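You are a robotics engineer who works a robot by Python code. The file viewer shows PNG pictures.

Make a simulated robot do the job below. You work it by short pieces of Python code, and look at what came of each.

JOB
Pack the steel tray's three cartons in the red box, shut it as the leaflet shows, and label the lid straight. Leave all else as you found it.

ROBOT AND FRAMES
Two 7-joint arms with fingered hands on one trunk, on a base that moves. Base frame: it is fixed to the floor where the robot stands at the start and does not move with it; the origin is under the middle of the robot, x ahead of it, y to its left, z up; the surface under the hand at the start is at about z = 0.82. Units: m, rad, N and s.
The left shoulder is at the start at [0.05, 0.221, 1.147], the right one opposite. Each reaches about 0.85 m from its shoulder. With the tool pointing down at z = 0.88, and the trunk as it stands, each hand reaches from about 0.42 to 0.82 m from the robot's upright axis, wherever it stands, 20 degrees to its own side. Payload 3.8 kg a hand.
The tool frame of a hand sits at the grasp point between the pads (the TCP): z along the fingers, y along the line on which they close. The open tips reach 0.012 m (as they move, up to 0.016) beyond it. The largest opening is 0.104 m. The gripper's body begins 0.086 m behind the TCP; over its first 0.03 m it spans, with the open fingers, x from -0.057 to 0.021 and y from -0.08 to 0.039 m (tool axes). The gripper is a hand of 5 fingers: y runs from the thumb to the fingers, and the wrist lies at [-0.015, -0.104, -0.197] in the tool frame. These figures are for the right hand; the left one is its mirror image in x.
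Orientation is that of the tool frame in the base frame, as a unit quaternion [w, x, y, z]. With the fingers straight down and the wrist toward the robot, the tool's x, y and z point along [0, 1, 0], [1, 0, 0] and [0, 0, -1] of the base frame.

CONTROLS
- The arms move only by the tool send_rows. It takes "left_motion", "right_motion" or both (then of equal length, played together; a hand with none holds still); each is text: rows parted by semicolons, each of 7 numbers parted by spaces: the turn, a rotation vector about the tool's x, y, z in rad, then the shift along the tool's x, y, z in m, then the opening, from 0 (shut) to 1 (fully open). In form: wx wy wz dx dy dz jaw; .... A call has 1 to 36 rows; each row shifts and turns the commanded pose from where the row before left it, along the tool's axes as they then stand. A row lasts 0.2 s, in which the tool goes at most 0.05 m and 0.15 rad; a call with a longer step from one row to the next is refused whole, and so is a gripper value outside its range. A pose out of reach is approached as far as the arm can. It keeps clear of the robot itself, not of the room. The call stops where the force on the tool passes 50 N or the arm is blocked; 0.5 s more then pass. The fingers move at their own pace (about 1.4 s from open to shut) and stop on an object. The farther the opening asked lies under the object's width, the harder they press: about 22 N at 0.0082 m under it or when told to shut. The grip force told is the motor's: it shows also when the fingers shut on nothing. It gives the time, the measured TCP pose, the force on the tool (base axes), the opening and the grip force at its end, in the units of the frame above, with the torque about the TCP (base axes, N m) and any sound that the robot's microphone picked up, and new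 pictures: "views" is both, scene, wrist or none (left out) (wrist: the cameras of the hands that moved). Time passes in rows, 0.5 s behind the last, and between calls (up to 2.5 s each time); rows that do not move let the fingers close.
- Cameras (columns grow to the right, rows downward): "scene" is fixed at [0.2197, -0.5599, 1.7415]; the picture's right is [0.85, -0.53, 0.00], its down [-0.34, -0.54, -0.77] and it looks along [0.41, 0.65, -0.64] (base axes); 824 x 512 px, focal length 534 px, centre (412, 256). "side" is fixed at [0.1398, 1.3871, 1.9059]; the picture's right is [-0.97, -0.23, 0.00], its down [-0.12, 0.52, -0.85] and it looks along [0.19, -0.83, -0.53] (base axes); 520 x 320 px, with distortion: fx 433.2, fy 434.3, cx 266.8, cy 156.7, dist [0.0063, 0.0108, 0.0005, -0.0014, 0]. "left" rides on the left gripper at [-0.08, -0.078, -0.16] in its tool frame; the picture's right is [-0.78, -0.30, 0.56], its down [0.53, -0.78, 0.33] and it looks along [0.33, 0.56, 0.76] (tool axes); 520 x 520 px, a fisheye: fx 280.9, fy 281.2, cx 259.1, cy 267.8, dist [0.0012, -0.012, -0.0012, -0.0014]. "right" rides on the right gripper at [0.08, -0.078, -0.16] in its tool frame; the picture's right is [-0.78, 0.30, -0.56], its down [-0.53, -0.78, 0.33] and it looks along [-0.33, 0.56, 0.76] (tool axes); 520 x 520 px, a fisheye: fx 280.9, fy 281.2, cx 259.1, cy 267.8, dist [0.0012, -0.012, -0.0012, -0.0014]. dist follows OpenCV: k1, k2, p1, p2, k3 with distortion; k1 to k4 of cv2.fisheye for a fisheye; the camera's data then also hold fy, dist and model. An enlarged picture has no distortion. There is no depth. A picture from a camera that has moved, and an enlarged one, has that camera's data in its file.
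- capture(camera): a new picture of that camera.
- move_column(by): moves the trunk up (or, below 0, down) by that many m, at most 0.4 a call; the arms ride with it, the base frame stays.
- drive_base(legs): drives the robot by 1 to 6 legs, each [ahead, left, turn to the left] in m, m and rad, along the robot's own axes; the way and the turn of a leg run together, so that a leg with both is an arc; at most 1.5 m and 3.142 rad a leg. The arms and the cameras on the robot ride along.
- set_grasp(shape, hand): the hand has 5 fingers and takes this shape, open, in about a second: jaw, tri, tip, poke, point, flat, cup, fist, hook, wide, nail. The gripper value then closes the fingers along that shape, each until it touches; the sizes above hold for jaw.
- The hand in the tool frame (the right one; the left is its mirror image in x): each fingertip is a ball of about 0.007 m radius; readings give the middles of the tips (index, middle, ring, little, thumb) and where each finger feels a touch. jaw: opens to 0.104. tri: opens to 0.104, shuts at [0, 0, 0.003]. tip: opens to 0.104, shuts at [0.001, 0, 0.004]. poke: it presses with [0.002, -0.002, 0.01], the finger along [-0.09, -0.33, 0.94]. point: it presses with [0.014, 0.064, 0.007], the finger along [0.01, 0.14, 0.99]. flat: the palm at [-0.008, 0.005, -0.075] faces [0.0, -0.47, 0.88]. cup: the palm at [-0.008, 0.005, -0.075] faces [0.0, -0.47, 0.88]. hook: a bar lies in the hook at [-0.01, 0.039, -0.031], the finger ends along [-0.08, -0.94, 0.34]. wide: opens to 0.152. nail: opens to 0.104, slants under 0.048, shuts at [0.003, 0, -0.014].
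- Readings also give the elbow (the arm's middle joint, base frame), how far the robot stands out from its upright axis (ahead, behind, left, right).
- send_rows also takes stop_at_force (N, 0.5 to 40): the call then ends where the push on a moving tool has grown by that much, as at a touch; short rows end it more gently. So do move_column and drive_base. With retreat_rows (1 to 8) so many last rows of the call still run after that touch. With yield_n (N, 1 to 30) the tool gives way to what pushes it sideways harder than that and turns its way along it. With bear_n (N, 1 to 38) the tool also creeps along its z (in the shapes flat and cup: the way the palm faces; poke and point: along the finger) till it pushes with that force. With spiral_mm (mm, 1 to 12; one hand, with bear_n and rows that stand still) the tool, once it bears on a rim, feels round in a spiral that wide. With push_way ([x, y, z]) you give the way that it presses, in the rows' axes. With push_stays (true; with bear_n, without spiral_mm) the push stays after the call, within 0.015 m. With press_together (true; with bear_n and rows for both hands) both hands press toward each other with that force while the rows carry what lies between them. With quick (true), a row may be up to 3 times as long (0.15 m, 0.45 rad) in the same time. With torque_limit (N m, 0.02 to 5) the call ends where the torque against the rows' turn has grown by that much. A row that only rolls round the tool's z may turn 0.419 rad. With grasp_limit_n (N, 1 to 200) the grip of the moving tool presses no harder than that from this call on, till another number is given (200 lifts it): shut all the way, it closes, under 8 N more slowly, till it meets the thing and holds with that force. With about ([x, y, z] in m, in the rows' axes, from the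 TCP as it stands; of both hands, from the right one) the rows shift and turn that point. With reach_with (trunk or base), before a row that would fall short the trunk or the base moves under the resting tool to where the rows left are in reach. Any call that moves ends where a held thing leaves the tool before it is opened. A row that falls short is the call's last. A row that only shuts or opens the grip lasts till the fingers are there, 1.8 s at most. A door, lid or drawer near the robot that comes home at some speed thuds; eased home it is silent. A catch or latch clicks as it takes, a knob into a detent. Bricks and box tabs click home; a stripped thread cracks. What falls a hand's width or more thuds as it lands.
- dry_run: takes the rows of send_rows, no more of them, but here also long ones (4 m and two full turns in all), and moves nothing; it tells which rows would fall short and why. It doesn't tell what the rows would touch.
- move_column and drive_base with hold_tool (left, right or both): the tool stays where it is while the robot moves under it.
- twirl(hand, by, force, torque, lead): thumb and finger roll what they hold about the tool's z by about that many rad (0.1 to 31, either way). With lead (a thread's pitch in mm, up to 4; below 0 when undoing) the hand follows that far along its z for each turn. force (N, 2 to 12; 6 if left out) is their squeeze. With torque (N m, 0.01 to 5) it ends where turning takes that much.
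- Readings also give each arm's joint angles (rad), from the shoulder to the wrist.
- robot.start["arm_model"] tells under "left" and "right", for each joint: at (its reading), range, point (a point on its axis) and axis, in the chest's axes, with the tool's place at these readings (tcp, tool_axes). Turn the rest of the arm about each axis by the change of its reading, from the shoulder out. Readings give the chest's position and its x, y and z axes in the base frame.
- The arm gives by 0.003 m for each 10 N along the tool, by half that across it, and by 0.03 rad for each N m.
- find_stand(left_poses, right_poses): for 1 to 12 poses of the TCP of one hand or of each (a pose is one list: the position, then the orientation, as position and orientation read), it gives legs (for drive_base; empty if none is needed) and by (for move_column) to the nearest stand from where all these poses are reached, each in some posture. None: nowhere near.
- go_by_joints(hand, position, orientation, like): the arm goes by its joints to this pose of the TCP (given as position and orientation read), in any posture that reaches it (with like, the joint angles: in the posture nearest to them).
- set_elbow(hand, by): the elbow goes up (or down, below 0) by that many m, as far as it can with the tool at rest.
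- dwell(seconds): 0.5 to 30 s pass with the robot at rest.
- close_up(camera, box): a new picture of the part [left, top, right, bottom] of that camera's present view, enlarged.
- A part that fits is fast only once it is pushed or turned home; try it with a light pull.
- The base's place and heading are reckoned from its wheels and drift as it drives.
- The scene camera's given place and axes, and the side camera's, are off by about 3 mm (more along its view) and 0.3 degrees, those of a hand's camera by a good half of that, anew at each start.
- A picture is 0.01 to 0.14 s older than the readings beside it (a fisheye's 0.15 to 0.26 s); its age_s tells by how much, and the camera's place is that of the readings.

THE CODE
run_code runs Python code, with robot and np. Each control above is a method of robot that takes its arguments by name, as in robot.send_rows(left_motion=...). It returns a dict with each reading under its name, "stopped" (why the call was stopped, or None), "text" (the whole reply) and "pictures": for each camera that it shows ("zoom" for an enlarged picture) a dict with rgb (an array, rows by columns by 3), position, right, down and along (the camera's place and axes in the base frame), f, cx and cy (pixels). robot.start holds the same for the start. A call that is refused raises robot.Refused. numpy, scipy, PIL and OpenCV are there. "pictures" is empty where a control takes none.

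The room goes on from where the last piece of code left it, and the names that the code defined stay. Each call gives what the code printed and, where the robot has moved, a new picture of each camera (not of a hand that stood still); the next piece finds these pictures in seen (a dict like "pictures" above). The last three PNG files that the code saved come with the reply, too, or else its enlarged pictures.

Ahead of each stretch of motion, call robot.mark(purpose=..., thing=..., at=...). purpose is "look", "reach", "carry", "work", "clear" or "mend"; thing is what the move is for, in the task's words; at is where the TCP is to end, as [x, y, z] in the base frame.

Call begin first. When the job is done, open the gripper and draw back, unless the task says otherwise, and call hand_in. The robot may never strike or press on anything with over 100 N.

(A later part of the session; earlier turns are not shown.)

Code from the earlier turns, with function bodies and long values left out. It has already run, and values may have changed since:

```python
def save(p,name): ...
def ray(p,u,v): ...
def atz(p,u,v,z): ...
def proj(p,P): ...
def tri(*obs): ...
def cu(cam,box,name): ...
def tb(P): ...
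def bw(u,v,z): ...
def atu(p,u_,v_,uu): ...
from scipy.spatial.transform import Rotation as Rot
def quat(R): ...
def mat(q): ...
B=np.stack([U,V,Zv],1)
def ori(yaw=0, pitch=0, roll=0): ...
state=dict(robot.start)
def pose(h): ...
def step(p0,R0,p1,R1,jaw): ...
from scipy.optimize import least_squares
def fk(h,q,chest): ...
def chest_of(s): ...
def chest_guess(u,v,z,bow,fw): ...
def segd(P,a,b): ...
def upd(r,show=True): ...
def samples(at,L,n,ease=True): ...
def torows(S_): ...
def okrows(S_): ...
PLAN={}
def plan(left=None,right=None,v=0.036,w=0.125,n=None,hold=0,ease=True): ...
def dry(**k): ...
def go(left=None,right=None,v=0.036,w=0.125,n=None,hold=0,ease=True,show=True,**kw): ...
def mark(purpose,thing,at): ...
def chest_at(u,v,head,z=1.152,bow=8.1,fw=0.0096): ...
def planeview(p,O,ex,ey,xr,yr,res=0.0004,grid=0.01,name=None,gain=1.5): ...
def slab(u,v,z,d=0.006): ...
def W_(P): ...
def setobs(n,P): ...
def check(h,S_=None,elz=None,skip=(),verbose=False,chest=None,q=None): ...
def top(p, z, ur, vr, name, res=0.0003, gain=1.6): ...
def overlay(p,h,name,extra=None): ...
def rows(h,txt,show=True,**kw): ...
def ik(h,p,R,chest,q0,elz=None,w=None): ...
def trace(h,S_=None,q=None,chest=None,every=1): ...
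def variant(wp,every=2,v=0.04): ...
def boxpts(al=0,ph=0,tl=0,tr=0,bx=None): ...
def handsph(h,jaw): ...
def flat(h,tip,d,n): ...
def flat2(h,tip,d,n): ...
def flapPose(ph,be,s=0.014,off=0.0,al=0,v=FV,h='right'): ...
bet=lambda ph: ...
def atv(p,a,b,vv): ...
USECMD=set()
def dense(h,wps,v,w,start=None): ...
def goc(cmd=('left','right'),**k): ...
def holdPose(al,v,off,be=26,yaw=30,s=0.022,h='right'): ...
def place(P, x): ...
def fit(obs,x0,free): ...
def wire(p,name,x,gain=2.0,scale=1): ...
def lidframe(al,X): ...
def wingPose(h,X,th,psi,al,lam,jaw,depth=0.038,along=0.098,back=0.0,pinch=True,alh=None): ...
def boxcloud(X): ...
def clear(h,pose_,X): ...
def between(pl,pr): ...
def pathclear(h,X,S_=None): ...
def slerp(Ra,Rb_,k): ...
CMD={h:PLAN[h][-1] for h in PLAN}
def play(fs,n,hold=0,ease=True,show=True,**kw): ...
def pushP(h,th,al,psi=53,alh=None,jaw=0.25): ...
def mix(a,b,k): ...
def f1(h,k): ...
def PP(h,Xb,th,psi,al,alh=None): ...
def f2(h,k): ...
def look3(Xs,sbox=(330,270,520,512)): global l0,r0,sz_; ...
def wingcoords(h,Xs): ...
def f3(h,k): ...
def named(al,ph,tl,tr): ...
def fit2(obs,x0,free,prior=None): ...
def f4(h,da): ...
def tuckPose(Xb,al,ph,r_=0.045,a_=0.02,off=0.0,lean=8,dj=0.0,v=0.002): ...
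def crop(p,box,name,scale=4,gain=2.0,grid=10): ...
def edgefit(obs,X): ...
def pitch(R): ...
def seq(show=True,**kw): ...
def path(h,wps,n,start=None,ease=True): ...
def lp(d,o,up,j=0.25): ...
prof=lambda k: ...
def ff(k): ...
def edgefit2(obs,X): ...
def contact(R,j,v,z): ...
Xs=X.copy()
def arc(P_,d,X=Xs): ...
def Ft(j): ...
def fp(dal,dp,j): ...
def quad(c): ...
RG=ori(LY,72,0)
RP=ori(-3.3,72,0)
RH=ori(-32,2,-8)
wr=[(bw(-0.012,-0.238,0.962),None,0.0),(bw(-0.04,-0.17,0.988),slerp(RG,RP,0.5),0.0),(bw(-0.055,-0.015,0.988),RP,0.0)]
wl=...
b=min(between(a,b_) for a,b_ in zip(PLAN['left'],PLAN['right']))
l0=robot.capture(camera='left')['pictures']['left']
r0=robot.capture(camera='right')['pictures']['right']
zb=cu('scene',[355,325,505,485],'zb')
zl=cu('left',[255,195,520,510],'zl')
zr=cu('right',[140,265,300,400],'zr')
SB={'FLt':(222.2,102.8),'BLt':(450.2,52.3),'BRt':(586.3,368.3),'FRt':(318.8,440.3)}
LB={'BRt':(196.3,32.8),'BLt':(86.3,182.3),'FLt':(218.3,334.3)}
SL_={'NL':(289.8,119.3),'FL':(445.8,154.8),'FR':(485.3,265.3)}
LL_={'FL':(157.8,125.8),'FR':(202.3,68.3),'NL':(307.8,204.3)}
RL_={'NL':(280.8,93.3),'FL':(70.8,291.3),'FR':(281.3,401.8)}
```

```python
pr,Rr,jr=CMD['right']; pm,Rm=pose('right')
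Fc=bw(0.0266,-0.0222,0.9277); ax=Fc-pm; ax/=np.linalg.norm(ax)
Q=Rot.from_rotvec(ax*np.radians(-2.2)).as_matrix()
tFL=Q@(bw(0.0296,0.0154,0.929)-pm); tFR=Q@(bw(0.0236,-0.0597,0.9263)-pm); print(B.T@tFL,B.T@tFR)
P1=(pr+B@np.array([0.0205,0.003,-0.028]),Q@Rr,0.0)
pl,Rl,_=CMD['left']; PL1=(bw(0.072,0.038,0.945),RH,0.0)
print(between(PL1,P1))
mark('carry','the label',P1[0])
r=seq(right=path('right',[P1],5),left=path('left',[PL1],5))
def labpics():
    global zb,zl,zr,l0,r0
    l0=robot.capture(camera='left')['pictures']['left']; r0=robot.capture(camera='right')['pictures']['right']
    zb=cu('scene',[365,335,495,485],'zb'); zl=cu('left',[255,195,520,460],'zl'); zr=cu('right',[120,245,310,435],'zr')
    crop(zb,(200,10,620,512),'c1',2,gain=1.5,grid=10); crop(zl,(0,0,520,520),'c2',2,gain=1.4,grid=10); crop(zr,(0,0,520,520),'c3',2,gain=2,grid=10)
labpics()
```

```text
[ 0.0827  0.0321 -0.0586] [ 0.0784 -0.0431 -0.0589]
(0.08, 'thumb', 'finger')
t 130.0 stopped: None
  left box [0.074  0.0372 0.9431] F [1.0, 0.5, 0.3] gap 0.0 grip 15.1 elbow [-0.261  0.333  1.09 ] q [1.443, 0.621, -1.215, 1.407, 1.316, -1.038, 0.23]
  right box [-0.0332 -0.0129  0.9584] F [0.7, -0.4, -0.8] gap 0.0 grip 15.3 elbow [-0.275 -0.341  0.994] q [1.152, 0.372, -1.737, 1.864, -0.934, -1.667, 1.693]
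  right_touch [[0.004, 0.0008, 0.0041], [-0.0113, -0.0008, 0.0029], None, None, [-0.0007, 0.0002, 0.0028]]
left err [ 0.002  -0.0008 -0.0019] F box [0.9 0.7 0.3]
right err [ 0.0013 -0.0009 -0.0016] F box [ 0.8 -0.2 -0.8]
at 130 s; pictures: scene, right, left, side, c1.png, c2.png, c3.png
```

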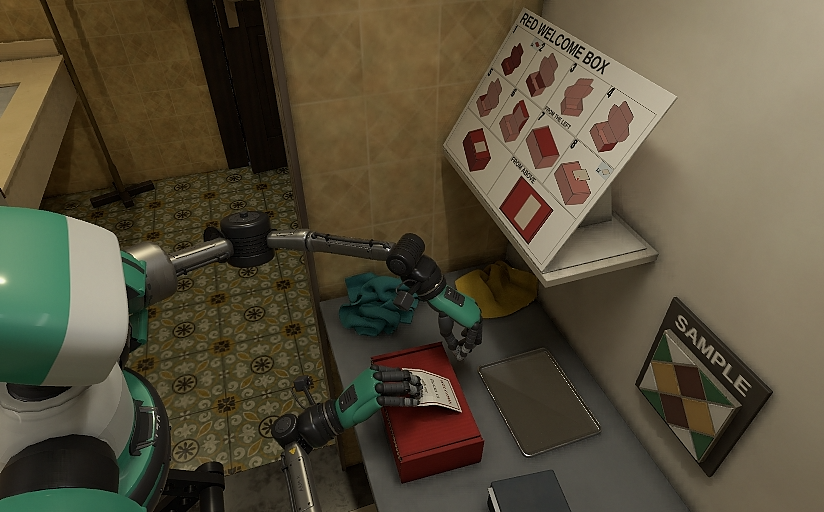

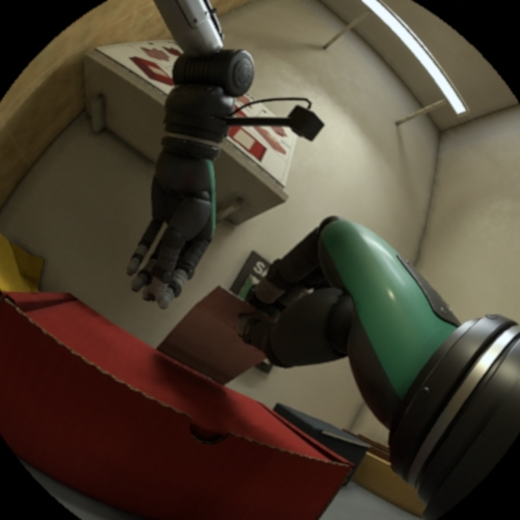

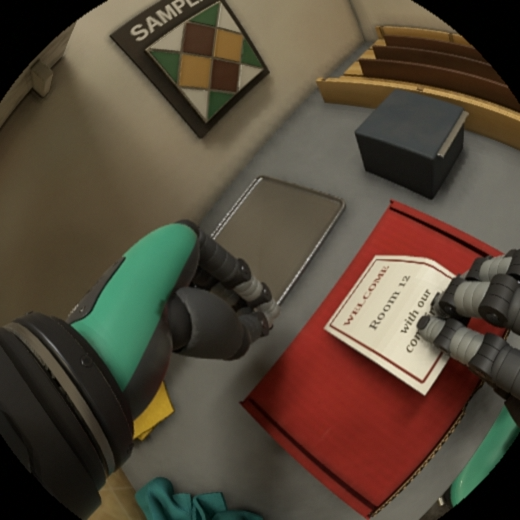

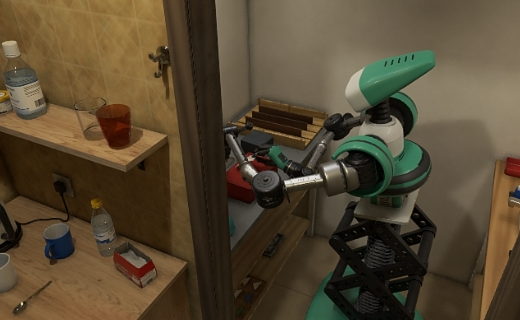

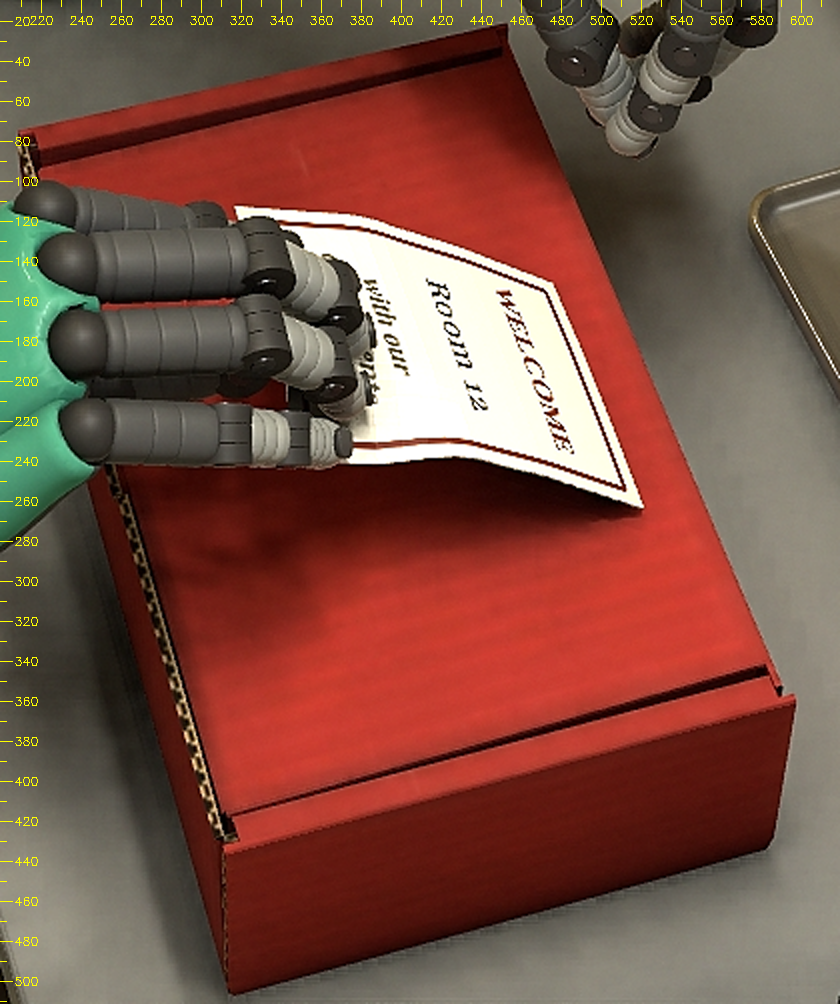

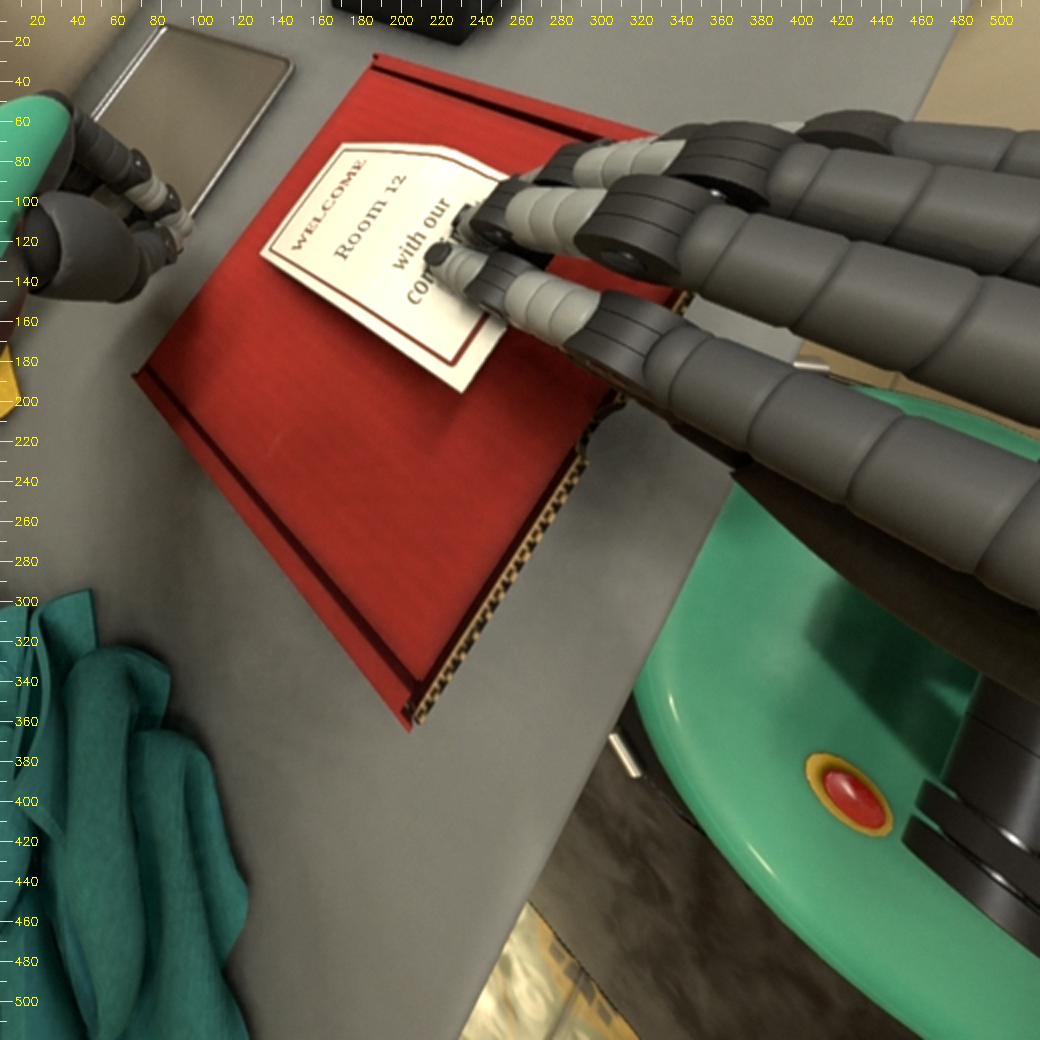

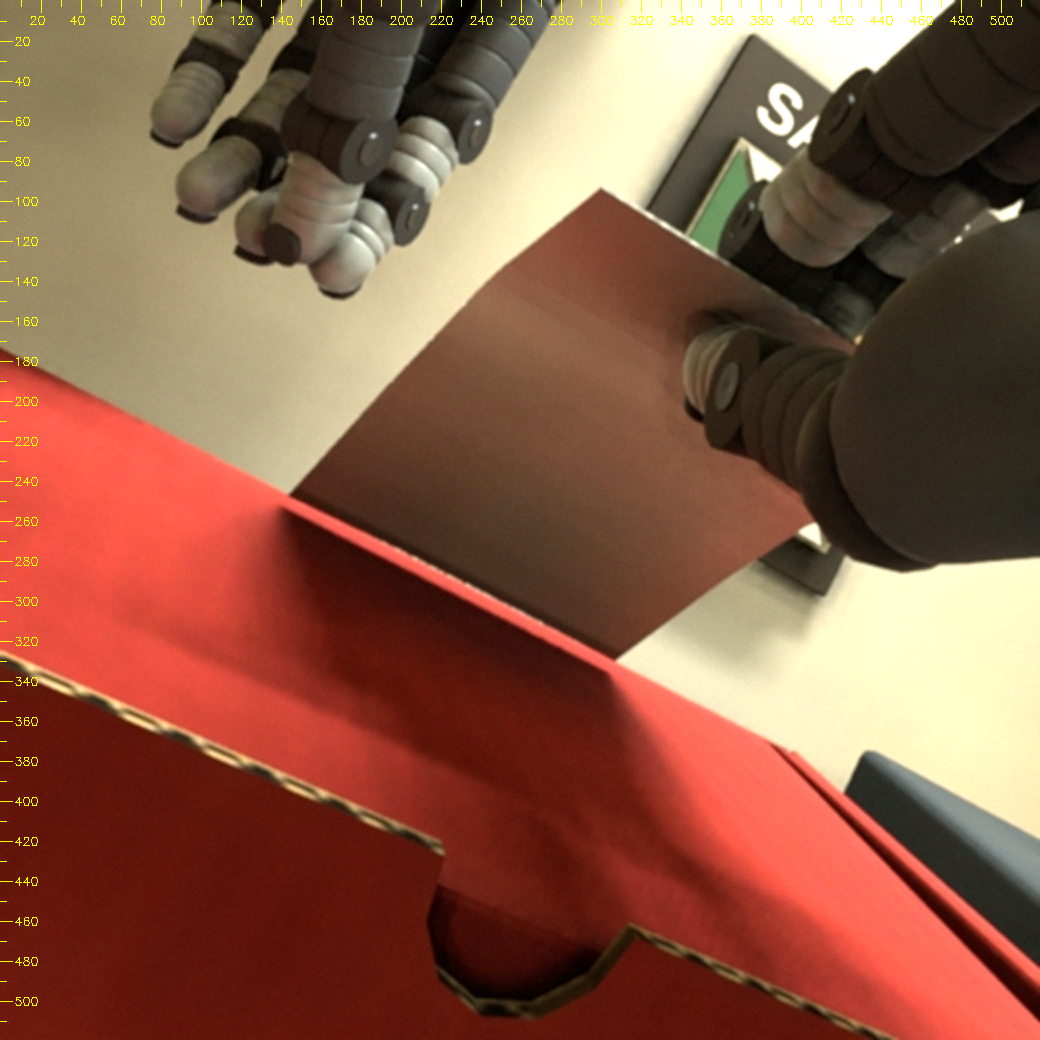

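```python
def bundle(obs,pts,verbose=True):
    # obs: (camkey,pic,name,px,py); box corners by name, label points 'l..' free, in box frame
    cams=sorted({o[0] for o in obs}); pn=list(pts)
    def unpack(x):
        bx=x[:6]; C={c:x[6+6*i:12+6*i] for i,c in enumerate(cams)}; o=6+6*len(cams); P={n:x[o+3*i:o+3*i+3] for i,n in enumerate(pn)}
        return bx,C,P
    def f(x):
        bx,C,P=unpack(x); a,b,zt=bx[3:]; Rz=Rot.from_euler('z',bx[2],degrees=True).as_matrix(); e=[]
        D=dict(FLt=(-a,b,zt),FRt=(-a,-b,zt),BLt=(a,b,zt),BRt=(a,-b,zt),FRb=(-a,-b,0.82),FLb=(-a,b,0.82),N1=(-a,0.012,zt),N2=(-a,-0.012,zt)); D.update(P)
        for c,p,n,px,py in obs:
            o_,d=ray(p,px,py); o_=o_+C[c][:3]; d=Rot.from_rotvec(C[c][3:]).apply(d)
            W=W_((Rz@np.array(D[n])+[bx[0],bx[1],0])[None])[0]; e+=list(np.cross(W-o_,d)/0.0005)
        for c in cams: k=1 if c=='s' else 0.6; e+=list(C[c][:3]/(0.003*k))+list(C[c][3:]/0.005)
        e+=[(a-0.075)/0.002,(b-0.1165)/0.002,(zt-0.895)/0.002]
        for n in pn:
            if len(pts[n])>3: e.append((P[n][2]-pts[n][2])/pts[n][3])
        return e
    x0=np.concatenate([[-0.008,0.003,-3,0.075,0.1165,0.895],np.zeros(6*len(cams))]+[pts[n][:3] for n in pn])
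    r=least_squares(f,x0,x_scale=0.01); bx,C,P=unpack(r.x)
    print('box',bx.round(4)); print({c:(v[:3].round(4),np.degrees(v[3:]).round(2)) for c,v in C.items()})
    print('res mm',[(o[0]+o[2],round(float(np.linalg.norm(r.fun[3*i:3*i+3])*0.5),1)) for i,o in enumerate(obs)])
    for n in pn: print(n,P[n].round(4))
    return bx,P
obs=[('s',zb,'FLt',209.3,75.3),('s',zb,'BLt',452.3,21.8),('s',zb,'BRt',597.3,360.3),('s',zb,'FRt',312.8,436.3),('s',zb,'FRb',314.8,507.3),('s',zb,'lNL',316.8,112.8),('s',zb,'lFL',476.3,150.8),('s',zb,'lFR',521.3,263.8),
 ('l',zl,'BRt',187.3,26.3),('l',zl,'BLt',65.3,187.3),('l',zl,'FLt',204.8,366.3),('l',zl,'lFL',129.8,126.3),('l',zl,'lFR',170.8,71.3),('l',zl,'lNL',230.8,196.3),
 ('r',zr,'lNL',300.3,93.8),('r',zr,'lFL',144.3,246.8),('r',zr,'lFR',306.8,329.3),('r',zr,'N1',221.3,426.3),('r',zr,'N2',315.3,462.3)]
bx,P=bundle(obs,{'lNL':(-0.03,0.02,0.965),'lFL':(0.056,0.02,0.9),'lFR':(0.056,-0.057,0.9)})
print('far centre',(P['lFL']+P['lFR'])/2,'far yaw',np.degrees(np.arctan2(-(P['lFL']-P['lFR'])[0],(P['lFL']-P['lFR'])[1])),'side yaw',np.degrees(np.arctan2((P['lFL']-P['lNL'])[1],(P['lFL']-P['lNL'])[0])),np.linalg.norm(P['lFL']-P['lFR']),np.linalg.norm(P['lFL']-P['lNL']))
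```

```text
box [-0.0071 -0.0004 -3.1181  0.0754  0.1173  0.8925]
{'l': (array([-0.0008,  0.0003,  0.0013]), array([-0.23,  0.01,  0.22])), 'r': (array([ 0.0008, -0.0004, -0.0002]), array([0.12, 0.02, 0.  ])), 's': (array([-0.0001,  0.0001,  0.0002]), array([-0.25,  0.13, -0.21]))}
res mm [('sFLt', 0.3), ('sBLt', 0.2), ('sBRt', 0.2), ('sFRt', 0.1), ('sFRb', 0.2), ('slNL', 0.4), ('slFL', 0.1), ('slFR', 0.2), ('lBRt', 0.4), ('lBLt', 0.5), ('lFLt', 0.3), ('llFL', 0.2), ('llFR', 0.4), ('llNL', 0.1), ('rlNL', 0.3), ('rlFL', 0.2), ('rlFR', 0.3), ('rN1', 1.0), ('rN2', 0.8)]
lNL [-0.0349  0.0219  0.9618]
lFL [0.0572 0.0205 0.8962]
lFR [ 0.0567 -0.0555  0.8964]
far centre [ 0.057  -0.0175  0.8963] far yaw -0.3999813453490458 side yaw -0.8325429702292149 0.07607228374228588 0.1130847373753422
at 130 s; pictures: none, as the robot has not moved
```

```python
BX=bx.copy(); Rb=Rot.from_euler('z',BX[2],degrees=True).as_matrix(); eU=B@Rb[:,0]; eV=B@Rb[:,1]
def bxw(u,v,z): return W_((Rb@np.array([u,v,z])+[BX[0],BX[1],0])[None])[0]
pr,Rr,jr=CMD['right']; pm,Rm=pose('right')
Fc=bxw(0.057,-0.0175,0.8963); Q=Rot.from_euler('z',0.5,degrees=True).as_matrix()
p1=Fc+Q@(pr-Fc)-0.002*eV-0.0005*eU; R1=Q@Rr
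h0=pm[2]-0.8963; d0=(Fc-pm)@eU; print(h0,d0)
def lay(h,d): return (p1+np.array([0,0,-0.0048-(h0-h)])-(d-d0)*eU,R1,0.0)
Sr=[(p1-[0,0,0.001],R1,0.0),(p1-[0,0,0.0032],R1,0.0),lay(h0-0.0005,d0),lay(0.056,d0+0.004),lay(0.048,d0+0.009),lay(0.039,d0+0.013),lay(0.032,d0+0.0155),lay(0.028,d0+0.0165)]
for P_ in Sr: print(tb(P_[0]))
mark('carry','the label',Sr[-1][0])
r=seq(right=Sr)
labpics()
```

```text
0.062100000000000044 0.08238975686151784
[-0.0352 -0.0147  0.959 ]
[-0.0352 -0.0147  0.9568]
[-0.0352 -0.0147  0.9547]
[-0.0392 -0.0145  0.9491]
[-0.0442 -0.0142  0.9411]
[-0.0482 -0.014   0.9321]
[-0.0507 -0.0139  0.9251]
[-0.0517 -0.0138  0.9211]
t 132.1 stopped: None
  left box [0.0741 0.0372 0.9434] F [-0.3, 0.1, 0.3] gap 0.0 grip 15.0 elbow [-0.261  0.333  1.09 ] q [1.442, 0.621, -1.216, 1.405, 1.316, -1.037, 0.23]
  right box [-0.0508 -0.0153  0.9182] F [-0.2, -0.4, -0.5] gap 0.0 grip 15.2 elbow [-0.282 -0.342  0.981] q [1.093, 0.368, -1.798, 1.822, -1.0, -1.693, 1.749]
  right_touch [[0.0048, -0.0003, 0.0038], [-0.0105, -0.0006, 0.0029], None, None, [-0.0014, -0.0004, 0.0033]]
right err [ 0.0008 -0.0015 -0.0029] F box [-0.1 -0.4 -0.5]
at 132 s; pictures: scene, right, side, c1.png, c2.png, c3.png
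```

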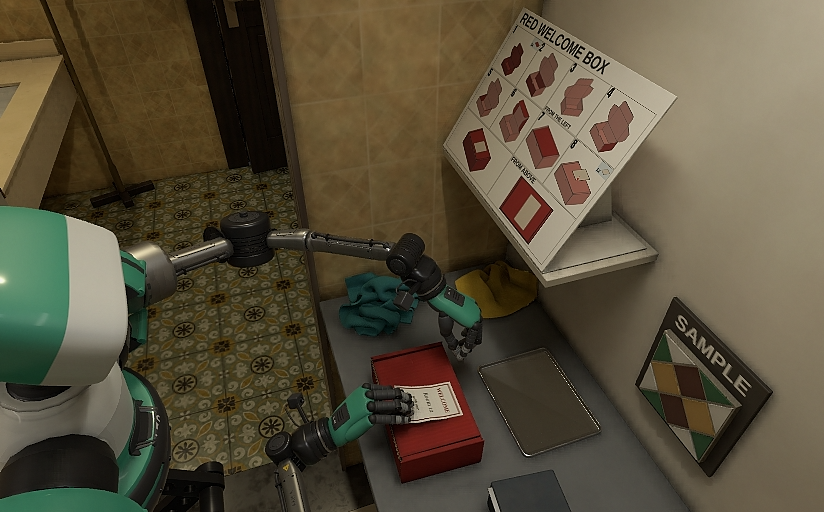

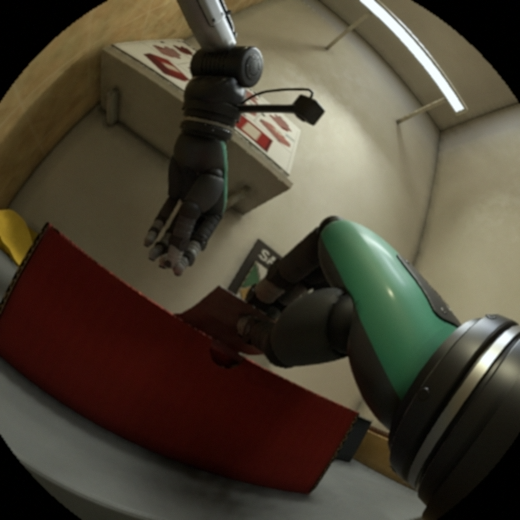

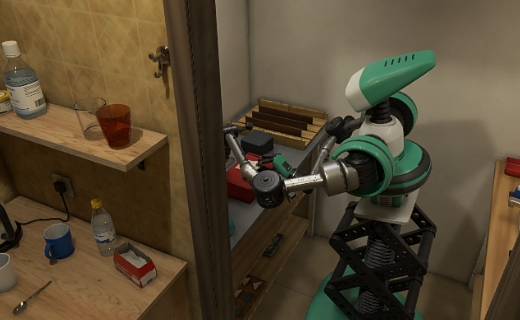

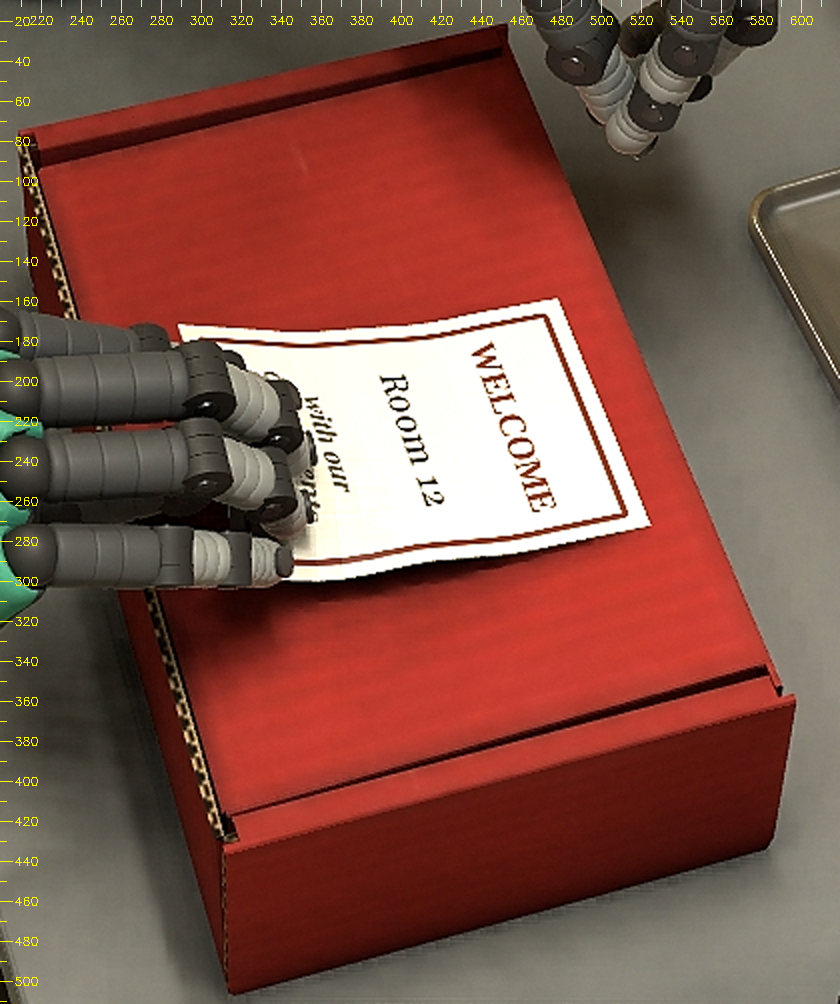

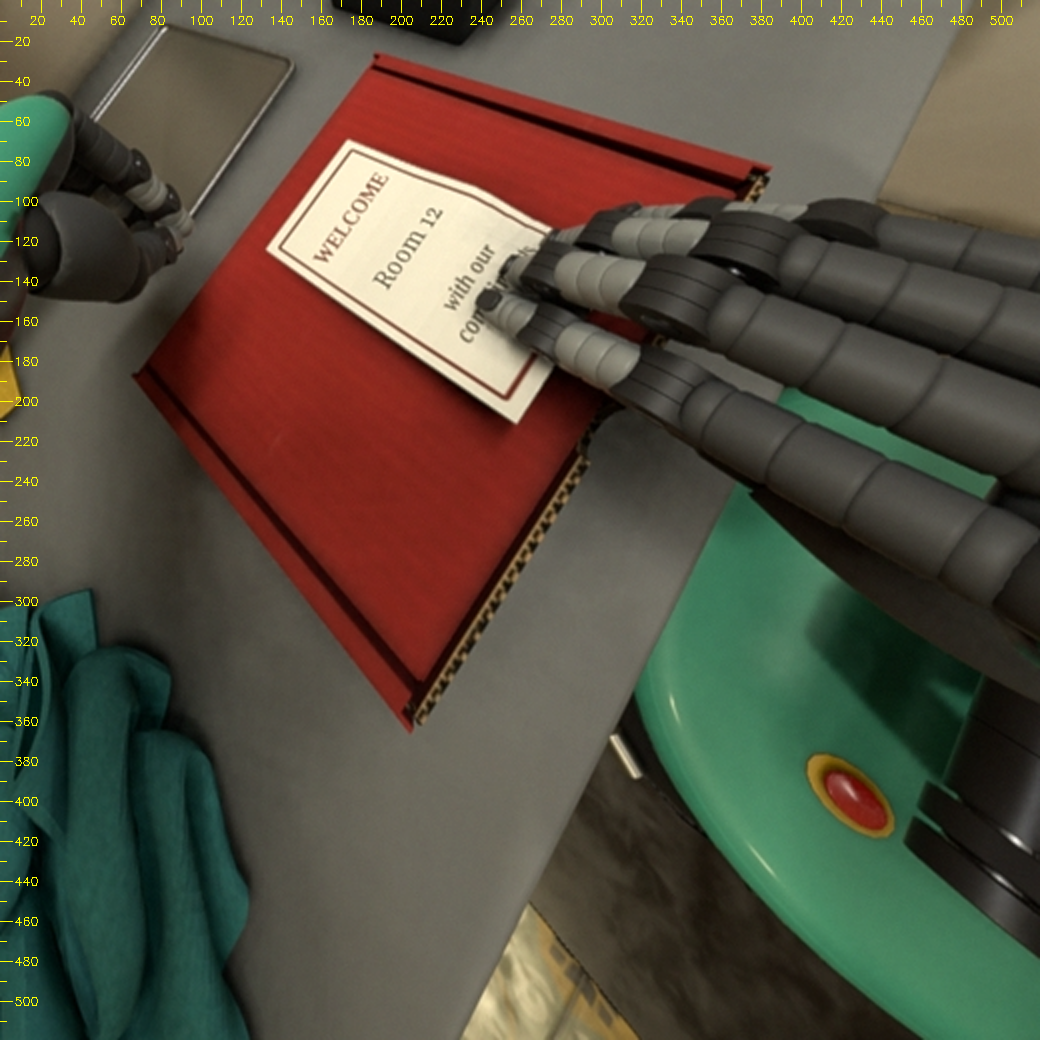

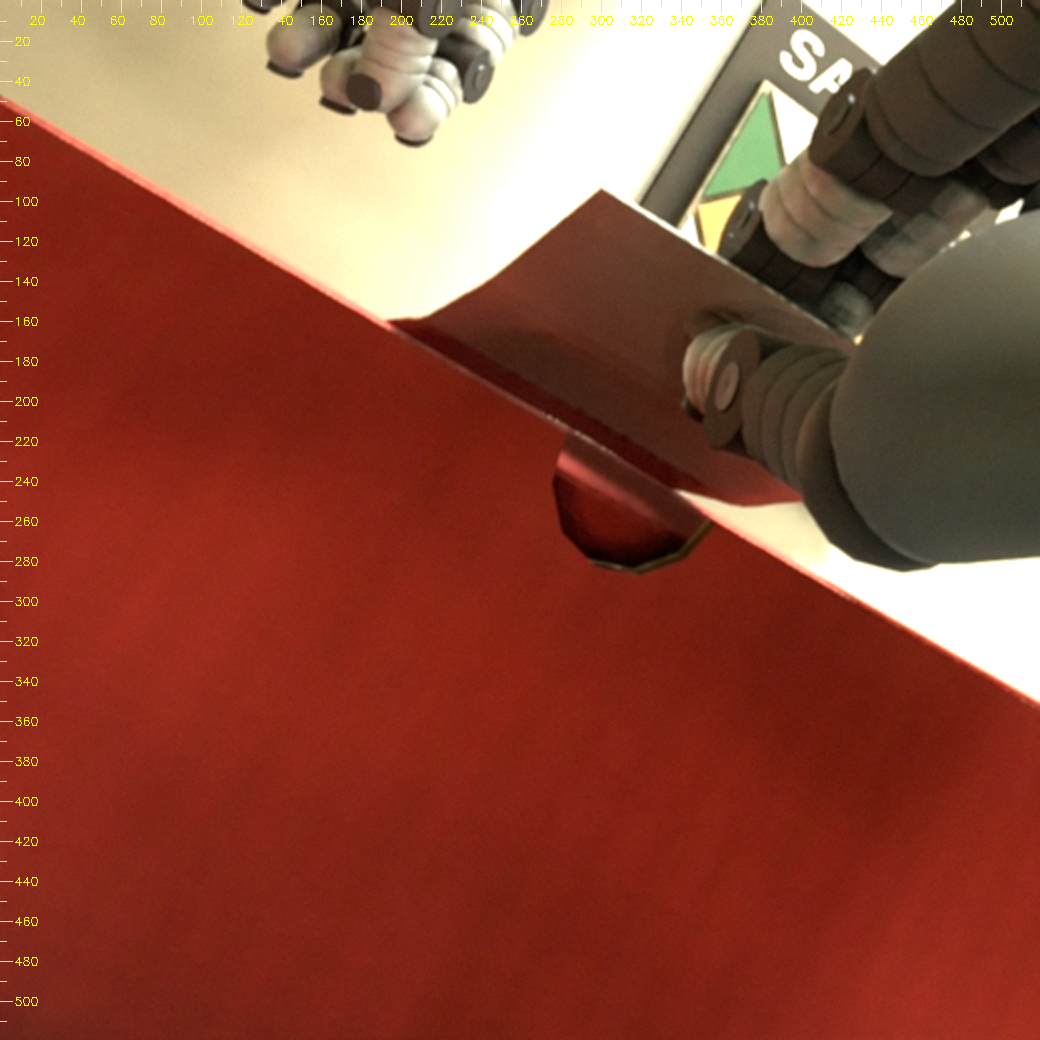

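```python
obs=[('s',zb,'FLt',209.3,75.3),('s',zb,'BLt',452.3,21.8),('s',zb,'BRt',597.3,360.3),('s',zb,'FRt',312.8,436.3),('s',zb,'FRb',314.8,507.3),('s',zb,'lNL',288.3,171.3),('s',zb,'lFL',478.3,158.3),('s',zb,'lFR',525.3,272.3),
 ('l',zl,'BRt',187.3,26.3),('l',zl,'BLt',65.3,187.3),('l',zl,'FLt',204.8,366.3),('l',zl,'FRt',385.8,83.3),('l',zl,'lFL',132.8,124.3),('l',zl,'lFR',174.3,69.8),('l',zl,'lNL',258.3,211.8),
 ('r',zr,'lNL',300.3,93.8)]
bx,P=bundle(obs,{'lNL':(-0.05,0.02,0.925),'lFL':(0.056,0.02,0.893),'lFR':(0.056,-0.057,0.893)})
def rep(P): print('far centre',((P['lFL']+P['lFR'])/2).round(4),'far yaw',np.degrees(np.arctan2(-(P['lFL']-P['lFR'])[0],(P['lFL']-P['lFR'])[1])).round(2),'side yaw',np.degrees(np.arctan2((P['lFL']-P['lNL'])[1],(P['lFL']-P['lNL'])[0])).round(2),np.linalg.norm(P['lFL']-P['lFR']).round(4),np.linalg.norm(P['lFL']-P['lNL']).round(4))
rep(P)
print(state['left_fingertips'])
for yaw,pit,roll in ((-32,2,-8),(-20,0,-6),(-10,0,-6)):
    R=ori(yaw,pit,roll); T=np.array(state['left_fingertips'])@(B.T@R).T; print(yaw,pit,roll,T.round(4).tolist())
    P_=(bxw(0.036,-0.028,0.904),R,0.0); print(between(P_,CMD['right']),between(P_,(CMD['right'][0]+[0,0,0.008],CMD['right'][1],0.2))); check('left',[P_,(bxw(-0.05,-0.028,0.904),R,0.0)],skip=('lid','walls'))
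```

```text
box [-0.0063 -0.0001 -3.1534  0.0755  0.1172  0.8929]
{'l': (array([-0.    ,  0.0002,  0.0014]), array([-0.2 , -0.07,  0.27])), 'r': (array([ 0.    , -0.0003, -0.0011]), array([ 0.04,  0.07, -0.02])), 's': (array([-0.    ,  0.0003, -0.0007]), array([-0.21,  0.1 , -0.25]))}
res mm [('sFLt', 0.2), ('sBLt', 0.3), ('sBRt', 0.3), ('sFRt', 0.2), ('sFRb', 0.3), ('slNL', 0.1), ('slFL', 0.1), ('slFR', 0.5), ('lBRt', 0.4), ('lBLt', 0.5), ('lFLt', 0.1), ('lFRt', 0.2), ('llFL', 0.1), ('llFR', 0.5), ('llNL', 0.1), ('rlNL', 0.1)]
lNL [-0.0526  0.017   0.9234]
lFL [0.057  0.0167 0.8947]
lFR [ 0.0568 -0.0596  0.8941]
far centre [ 0.0569 -0.0215  0.8944] far yaw -0.14 side yaw -0.19 0.0763 0.1133
[[-0.006, 0.0052, 0.0045], [0.0099, 0.0044, 0.0028], [0.0285, 0.0031, 0.0005], [0.0429, 0.0046, -0.0119], [0.0011, 0.0006, 0.0008]]
-32 2 -8 [[0.0011, -0.0084, -0.0034], [0.0088, 0.0056, -0.004], [0.0176, 0.0222, -0.0044], [0.0269, 0.0352, 0.006], [0.0011, 0.0005, -0.0009]]
(0.033, 'thumb', 'finger') (0.024, 'thumb', 'finger')
left {} ikerr 0.0 elbow end [-0.287  0.357  1.068] min z 1.068 q [ 1.33  0.75 -1.31  1.95  1.   -1.05  0.72]
-20 0 -6 [[0.0027, -0.0078, -0.0038], [0.0074, 0.0075, -0.0038], [0.0126, 0.0255, -0.0035], [0.0193, 0.0397, 0.0074], [0.0009, 0.0007, -0.0009]]
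(0.031, 'thumb', 'finger') (0.022, 'thumb', 'finger')
left {} ikerr 0.0 elbow end [-0.276  0.344  1.072] min z 1.072 q [ 1.37  0.69 -1.35  1.98  0.86 -1.21  1.  ]
-10 0 -6 [[0.004, -0.0072, -0.0038], [0.006, 0.0086, -0.0038], [0.008, 0.0273, -0.0035], [0.0122, 0.0424, 0.0074], [0.0008, 0.0009, -0.0009]]
(0.028, 'thumb', 'finger') (0.02, 'thumb', 'finger')
left {} ikerr 0.0 elbow end [-0.27   0.335  1.071] min z 1.071 q [ 1.37  0.66 -1.36  1.99  0.77 -1.32  1.2 ]
at 132 s; pictures: none, as the robot has not moved
```

```python
RS=ori(-20,0,-6)
pin=bxw(0.039,-0.045,0.9065)
wl=[(bxw(0.05,-0.022,0.93),slerp(RH,RS,0.8),0.0),(bxw(0.039,-0.045,0.913),RS,0.0),(pin,RS,0.0)]
USECMD.add('left'); m=plan(left=wl,v=0.022); USECMD.clear()
b=min(between(a,CMD['right']) for a in PLAN['left']); print(len(PLAN['left']),b); check('left',skip=('lid','walls')); assert b[0]>0.02
mark('reach','the label',pin)
r=goc(left=wl,v=0.022)
mark('work','the label',pin-[0,0,0.003])
r=rows('left','0 0 0 0 0 0 0; 0 0 0 0 0 0 0; 0 0 0 0 0 0 0; 0 0 0 0 0 0 0; 0 0 0 0 0 0 0',bear_n=8,push_stays=True)
print(r['text'][-300:])
labpics()
```

```text
7 (0.033, 'thumb', 'finger')
left {} ikerr 0.0 elbow end [-0.245  0.291  1.079] min z 1.079 q [ 1.43  0.49 -1.34  1.57  0.95 -1.11  0.81]
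t 133.6 stopped: None
  left box [ 0.0322 -0.0475  0.9074] F [1.3, 0.5, 4.7] gap 0.0 grip 14.8 elbow [-0.244  0.288  1.079] q [1.436, 0.483, -1.351, 1.566, 0.948, -1.115, 0.82]
  right box [-0.0511 -0.0153  0.9186] F [0.1, 0.8, 1.2] gap 0.0 grip 15.4 elbow [-0.284 -0.341  0.98 ] q [1.094, 0.368, -1.798, 1.824, -1.0, -1.693, 1.747]
  right_touch [[0.0067, 0.0, 0.0038], [-0.0105, 0.0003, 0.0035], None, None, [-0.0011, 0.0001, 0.0029]]
t 134.8 stopped: None
  left box [ 0.0324 -0.0477  0.9072] F [2.6, 0.2, 7.9] gap 0.0 grip 15.0 elbow [-0.242  0.29   1.079] q [1.436, 0.483, -1.351, 1.567, 0.942, -1.114, 0.822]
  right box [-0.0511 -0.0152  0.9184] F [-0.7, 0.6, 0.4] gap 0.0 grip 15.3 elbow [-0.284 -0.341  0.98 ] q [1.094, 0.368, -1.798, 1.824, -1.0, -1.693, 1.747]
  right_touch [[0.0047, 0.0002, 0.003], [-0.0106, 0.0013, 0.0034], None, None, [-0.0007, -0.0002, 0.0033]]
out the tool's z of: [1.571, -1.92]
trunk travel left (down, up): [-0.226, 0.23]
robot x, y, heading: [0.0113, 0.0232, -0.235]
stands out: [0.642, 0.327, 0.403, 0.36]
chest position: [0.02, 0.0187, 1.1529]
chest axes: [[0.9628, -0.2315, -0.1391], [0.2338, 0.9723, -0.0001], [0.1353, -0.0324, 0.9903]]
at 135 s; pictures: scene, left, side, c1.png, c2.png, c3.png
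```

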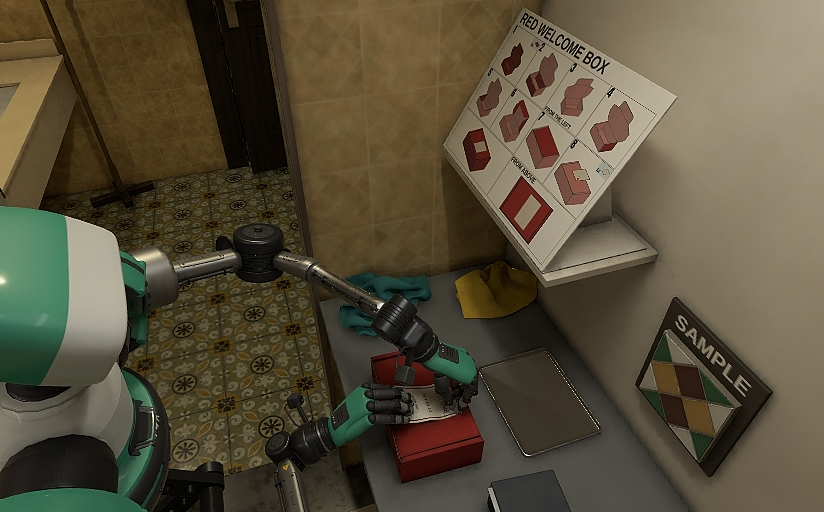

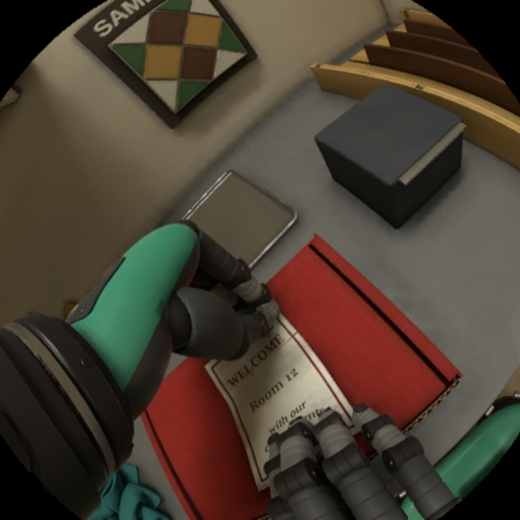

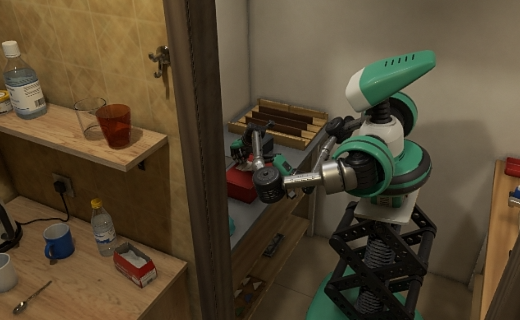

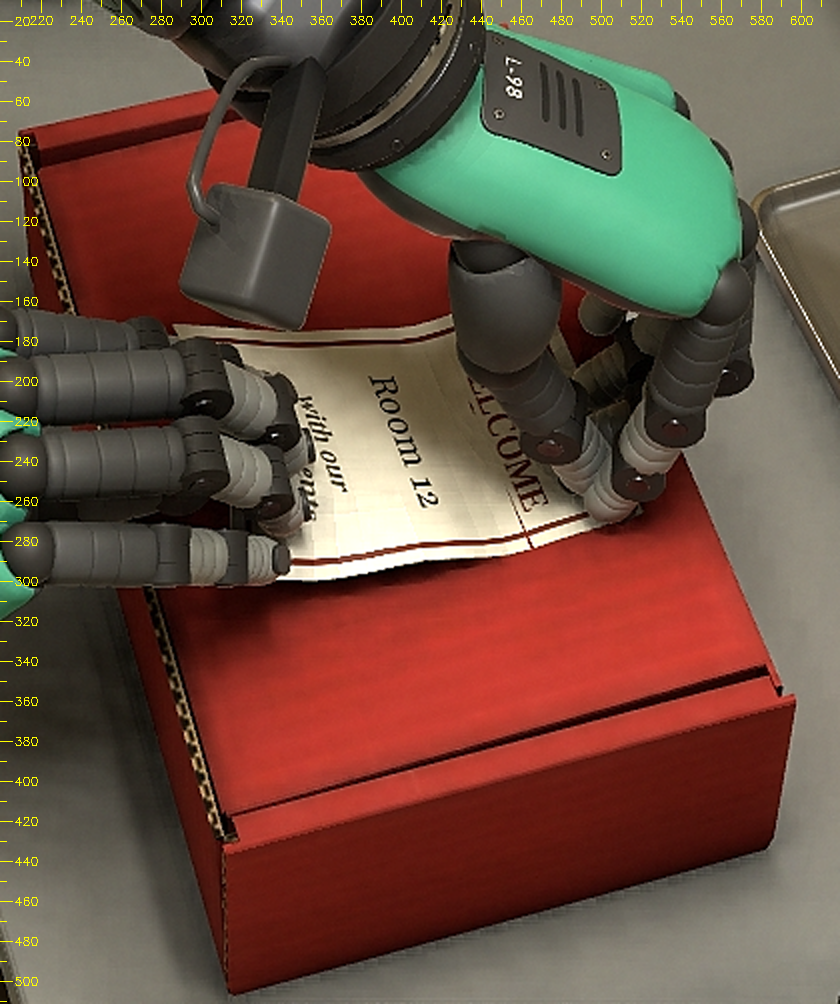

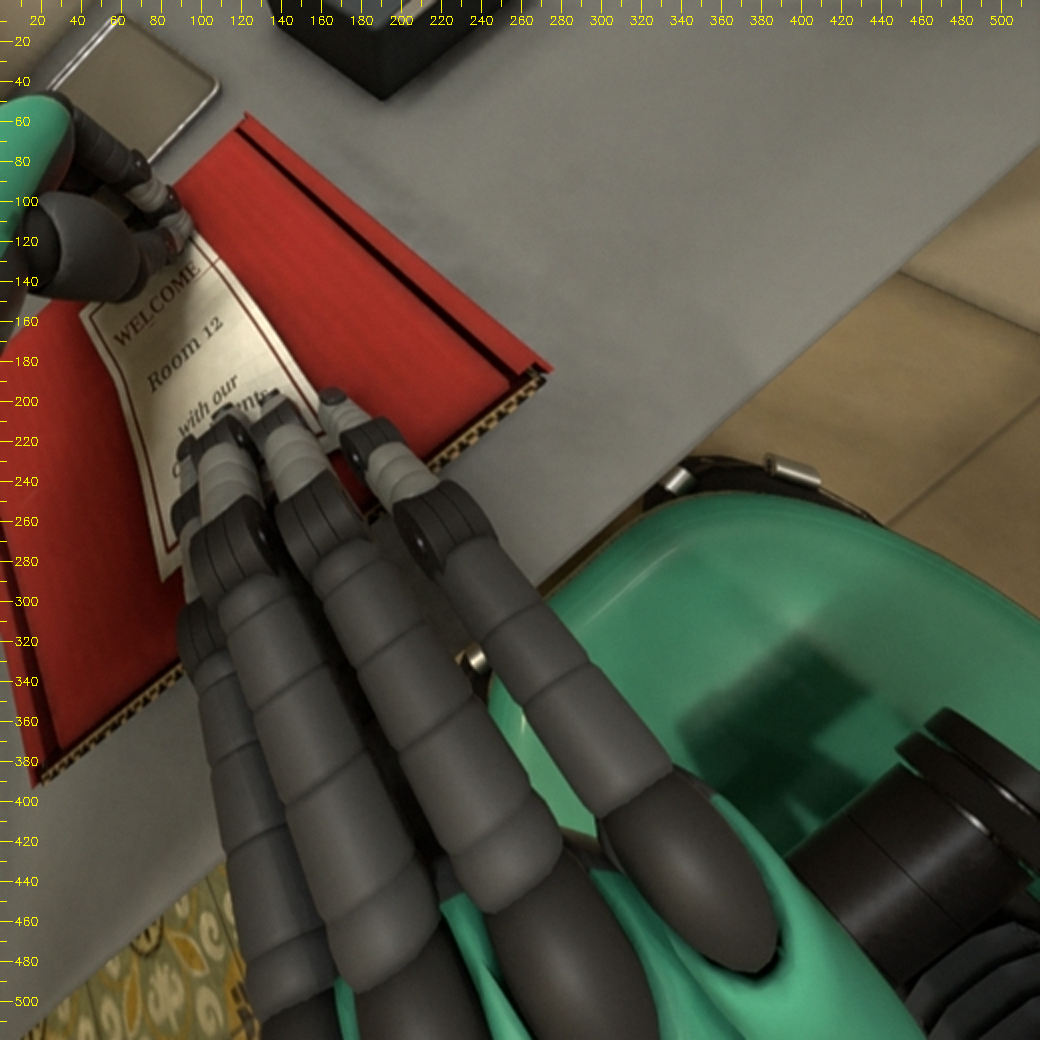

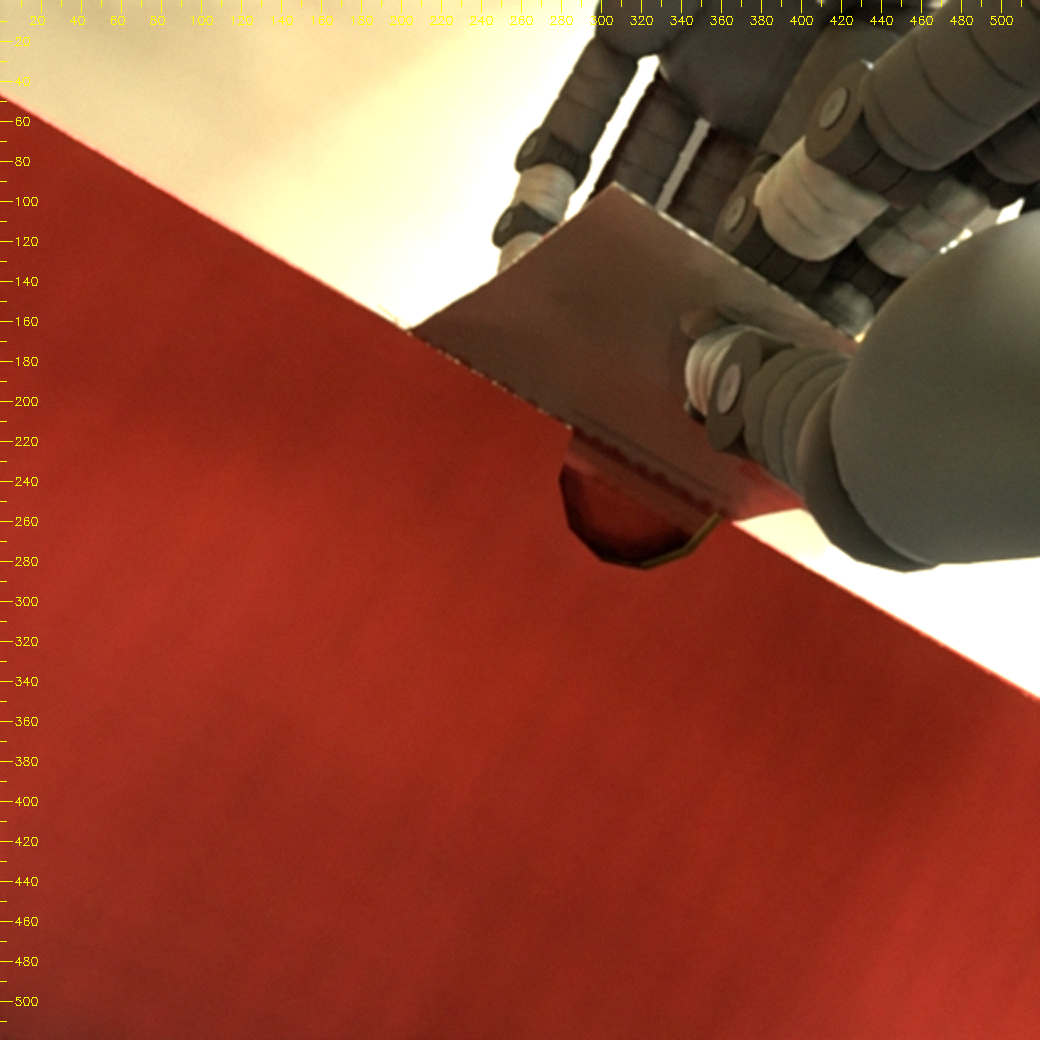

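```python
zl2=cu('left',[170,220,470,520],'zl2'); zb2=cu('scene',[420,375,480,430],'zb2')
crop(zl2,(0,0,520,520),'c1',2,gain=1.6,grid=10); crop(zb2,(0,0,824,512),'c2',1,gain=1.6,grid=20)
```

```text
at 135 s; pictures: zb2.png, c1.png, c2.png
```

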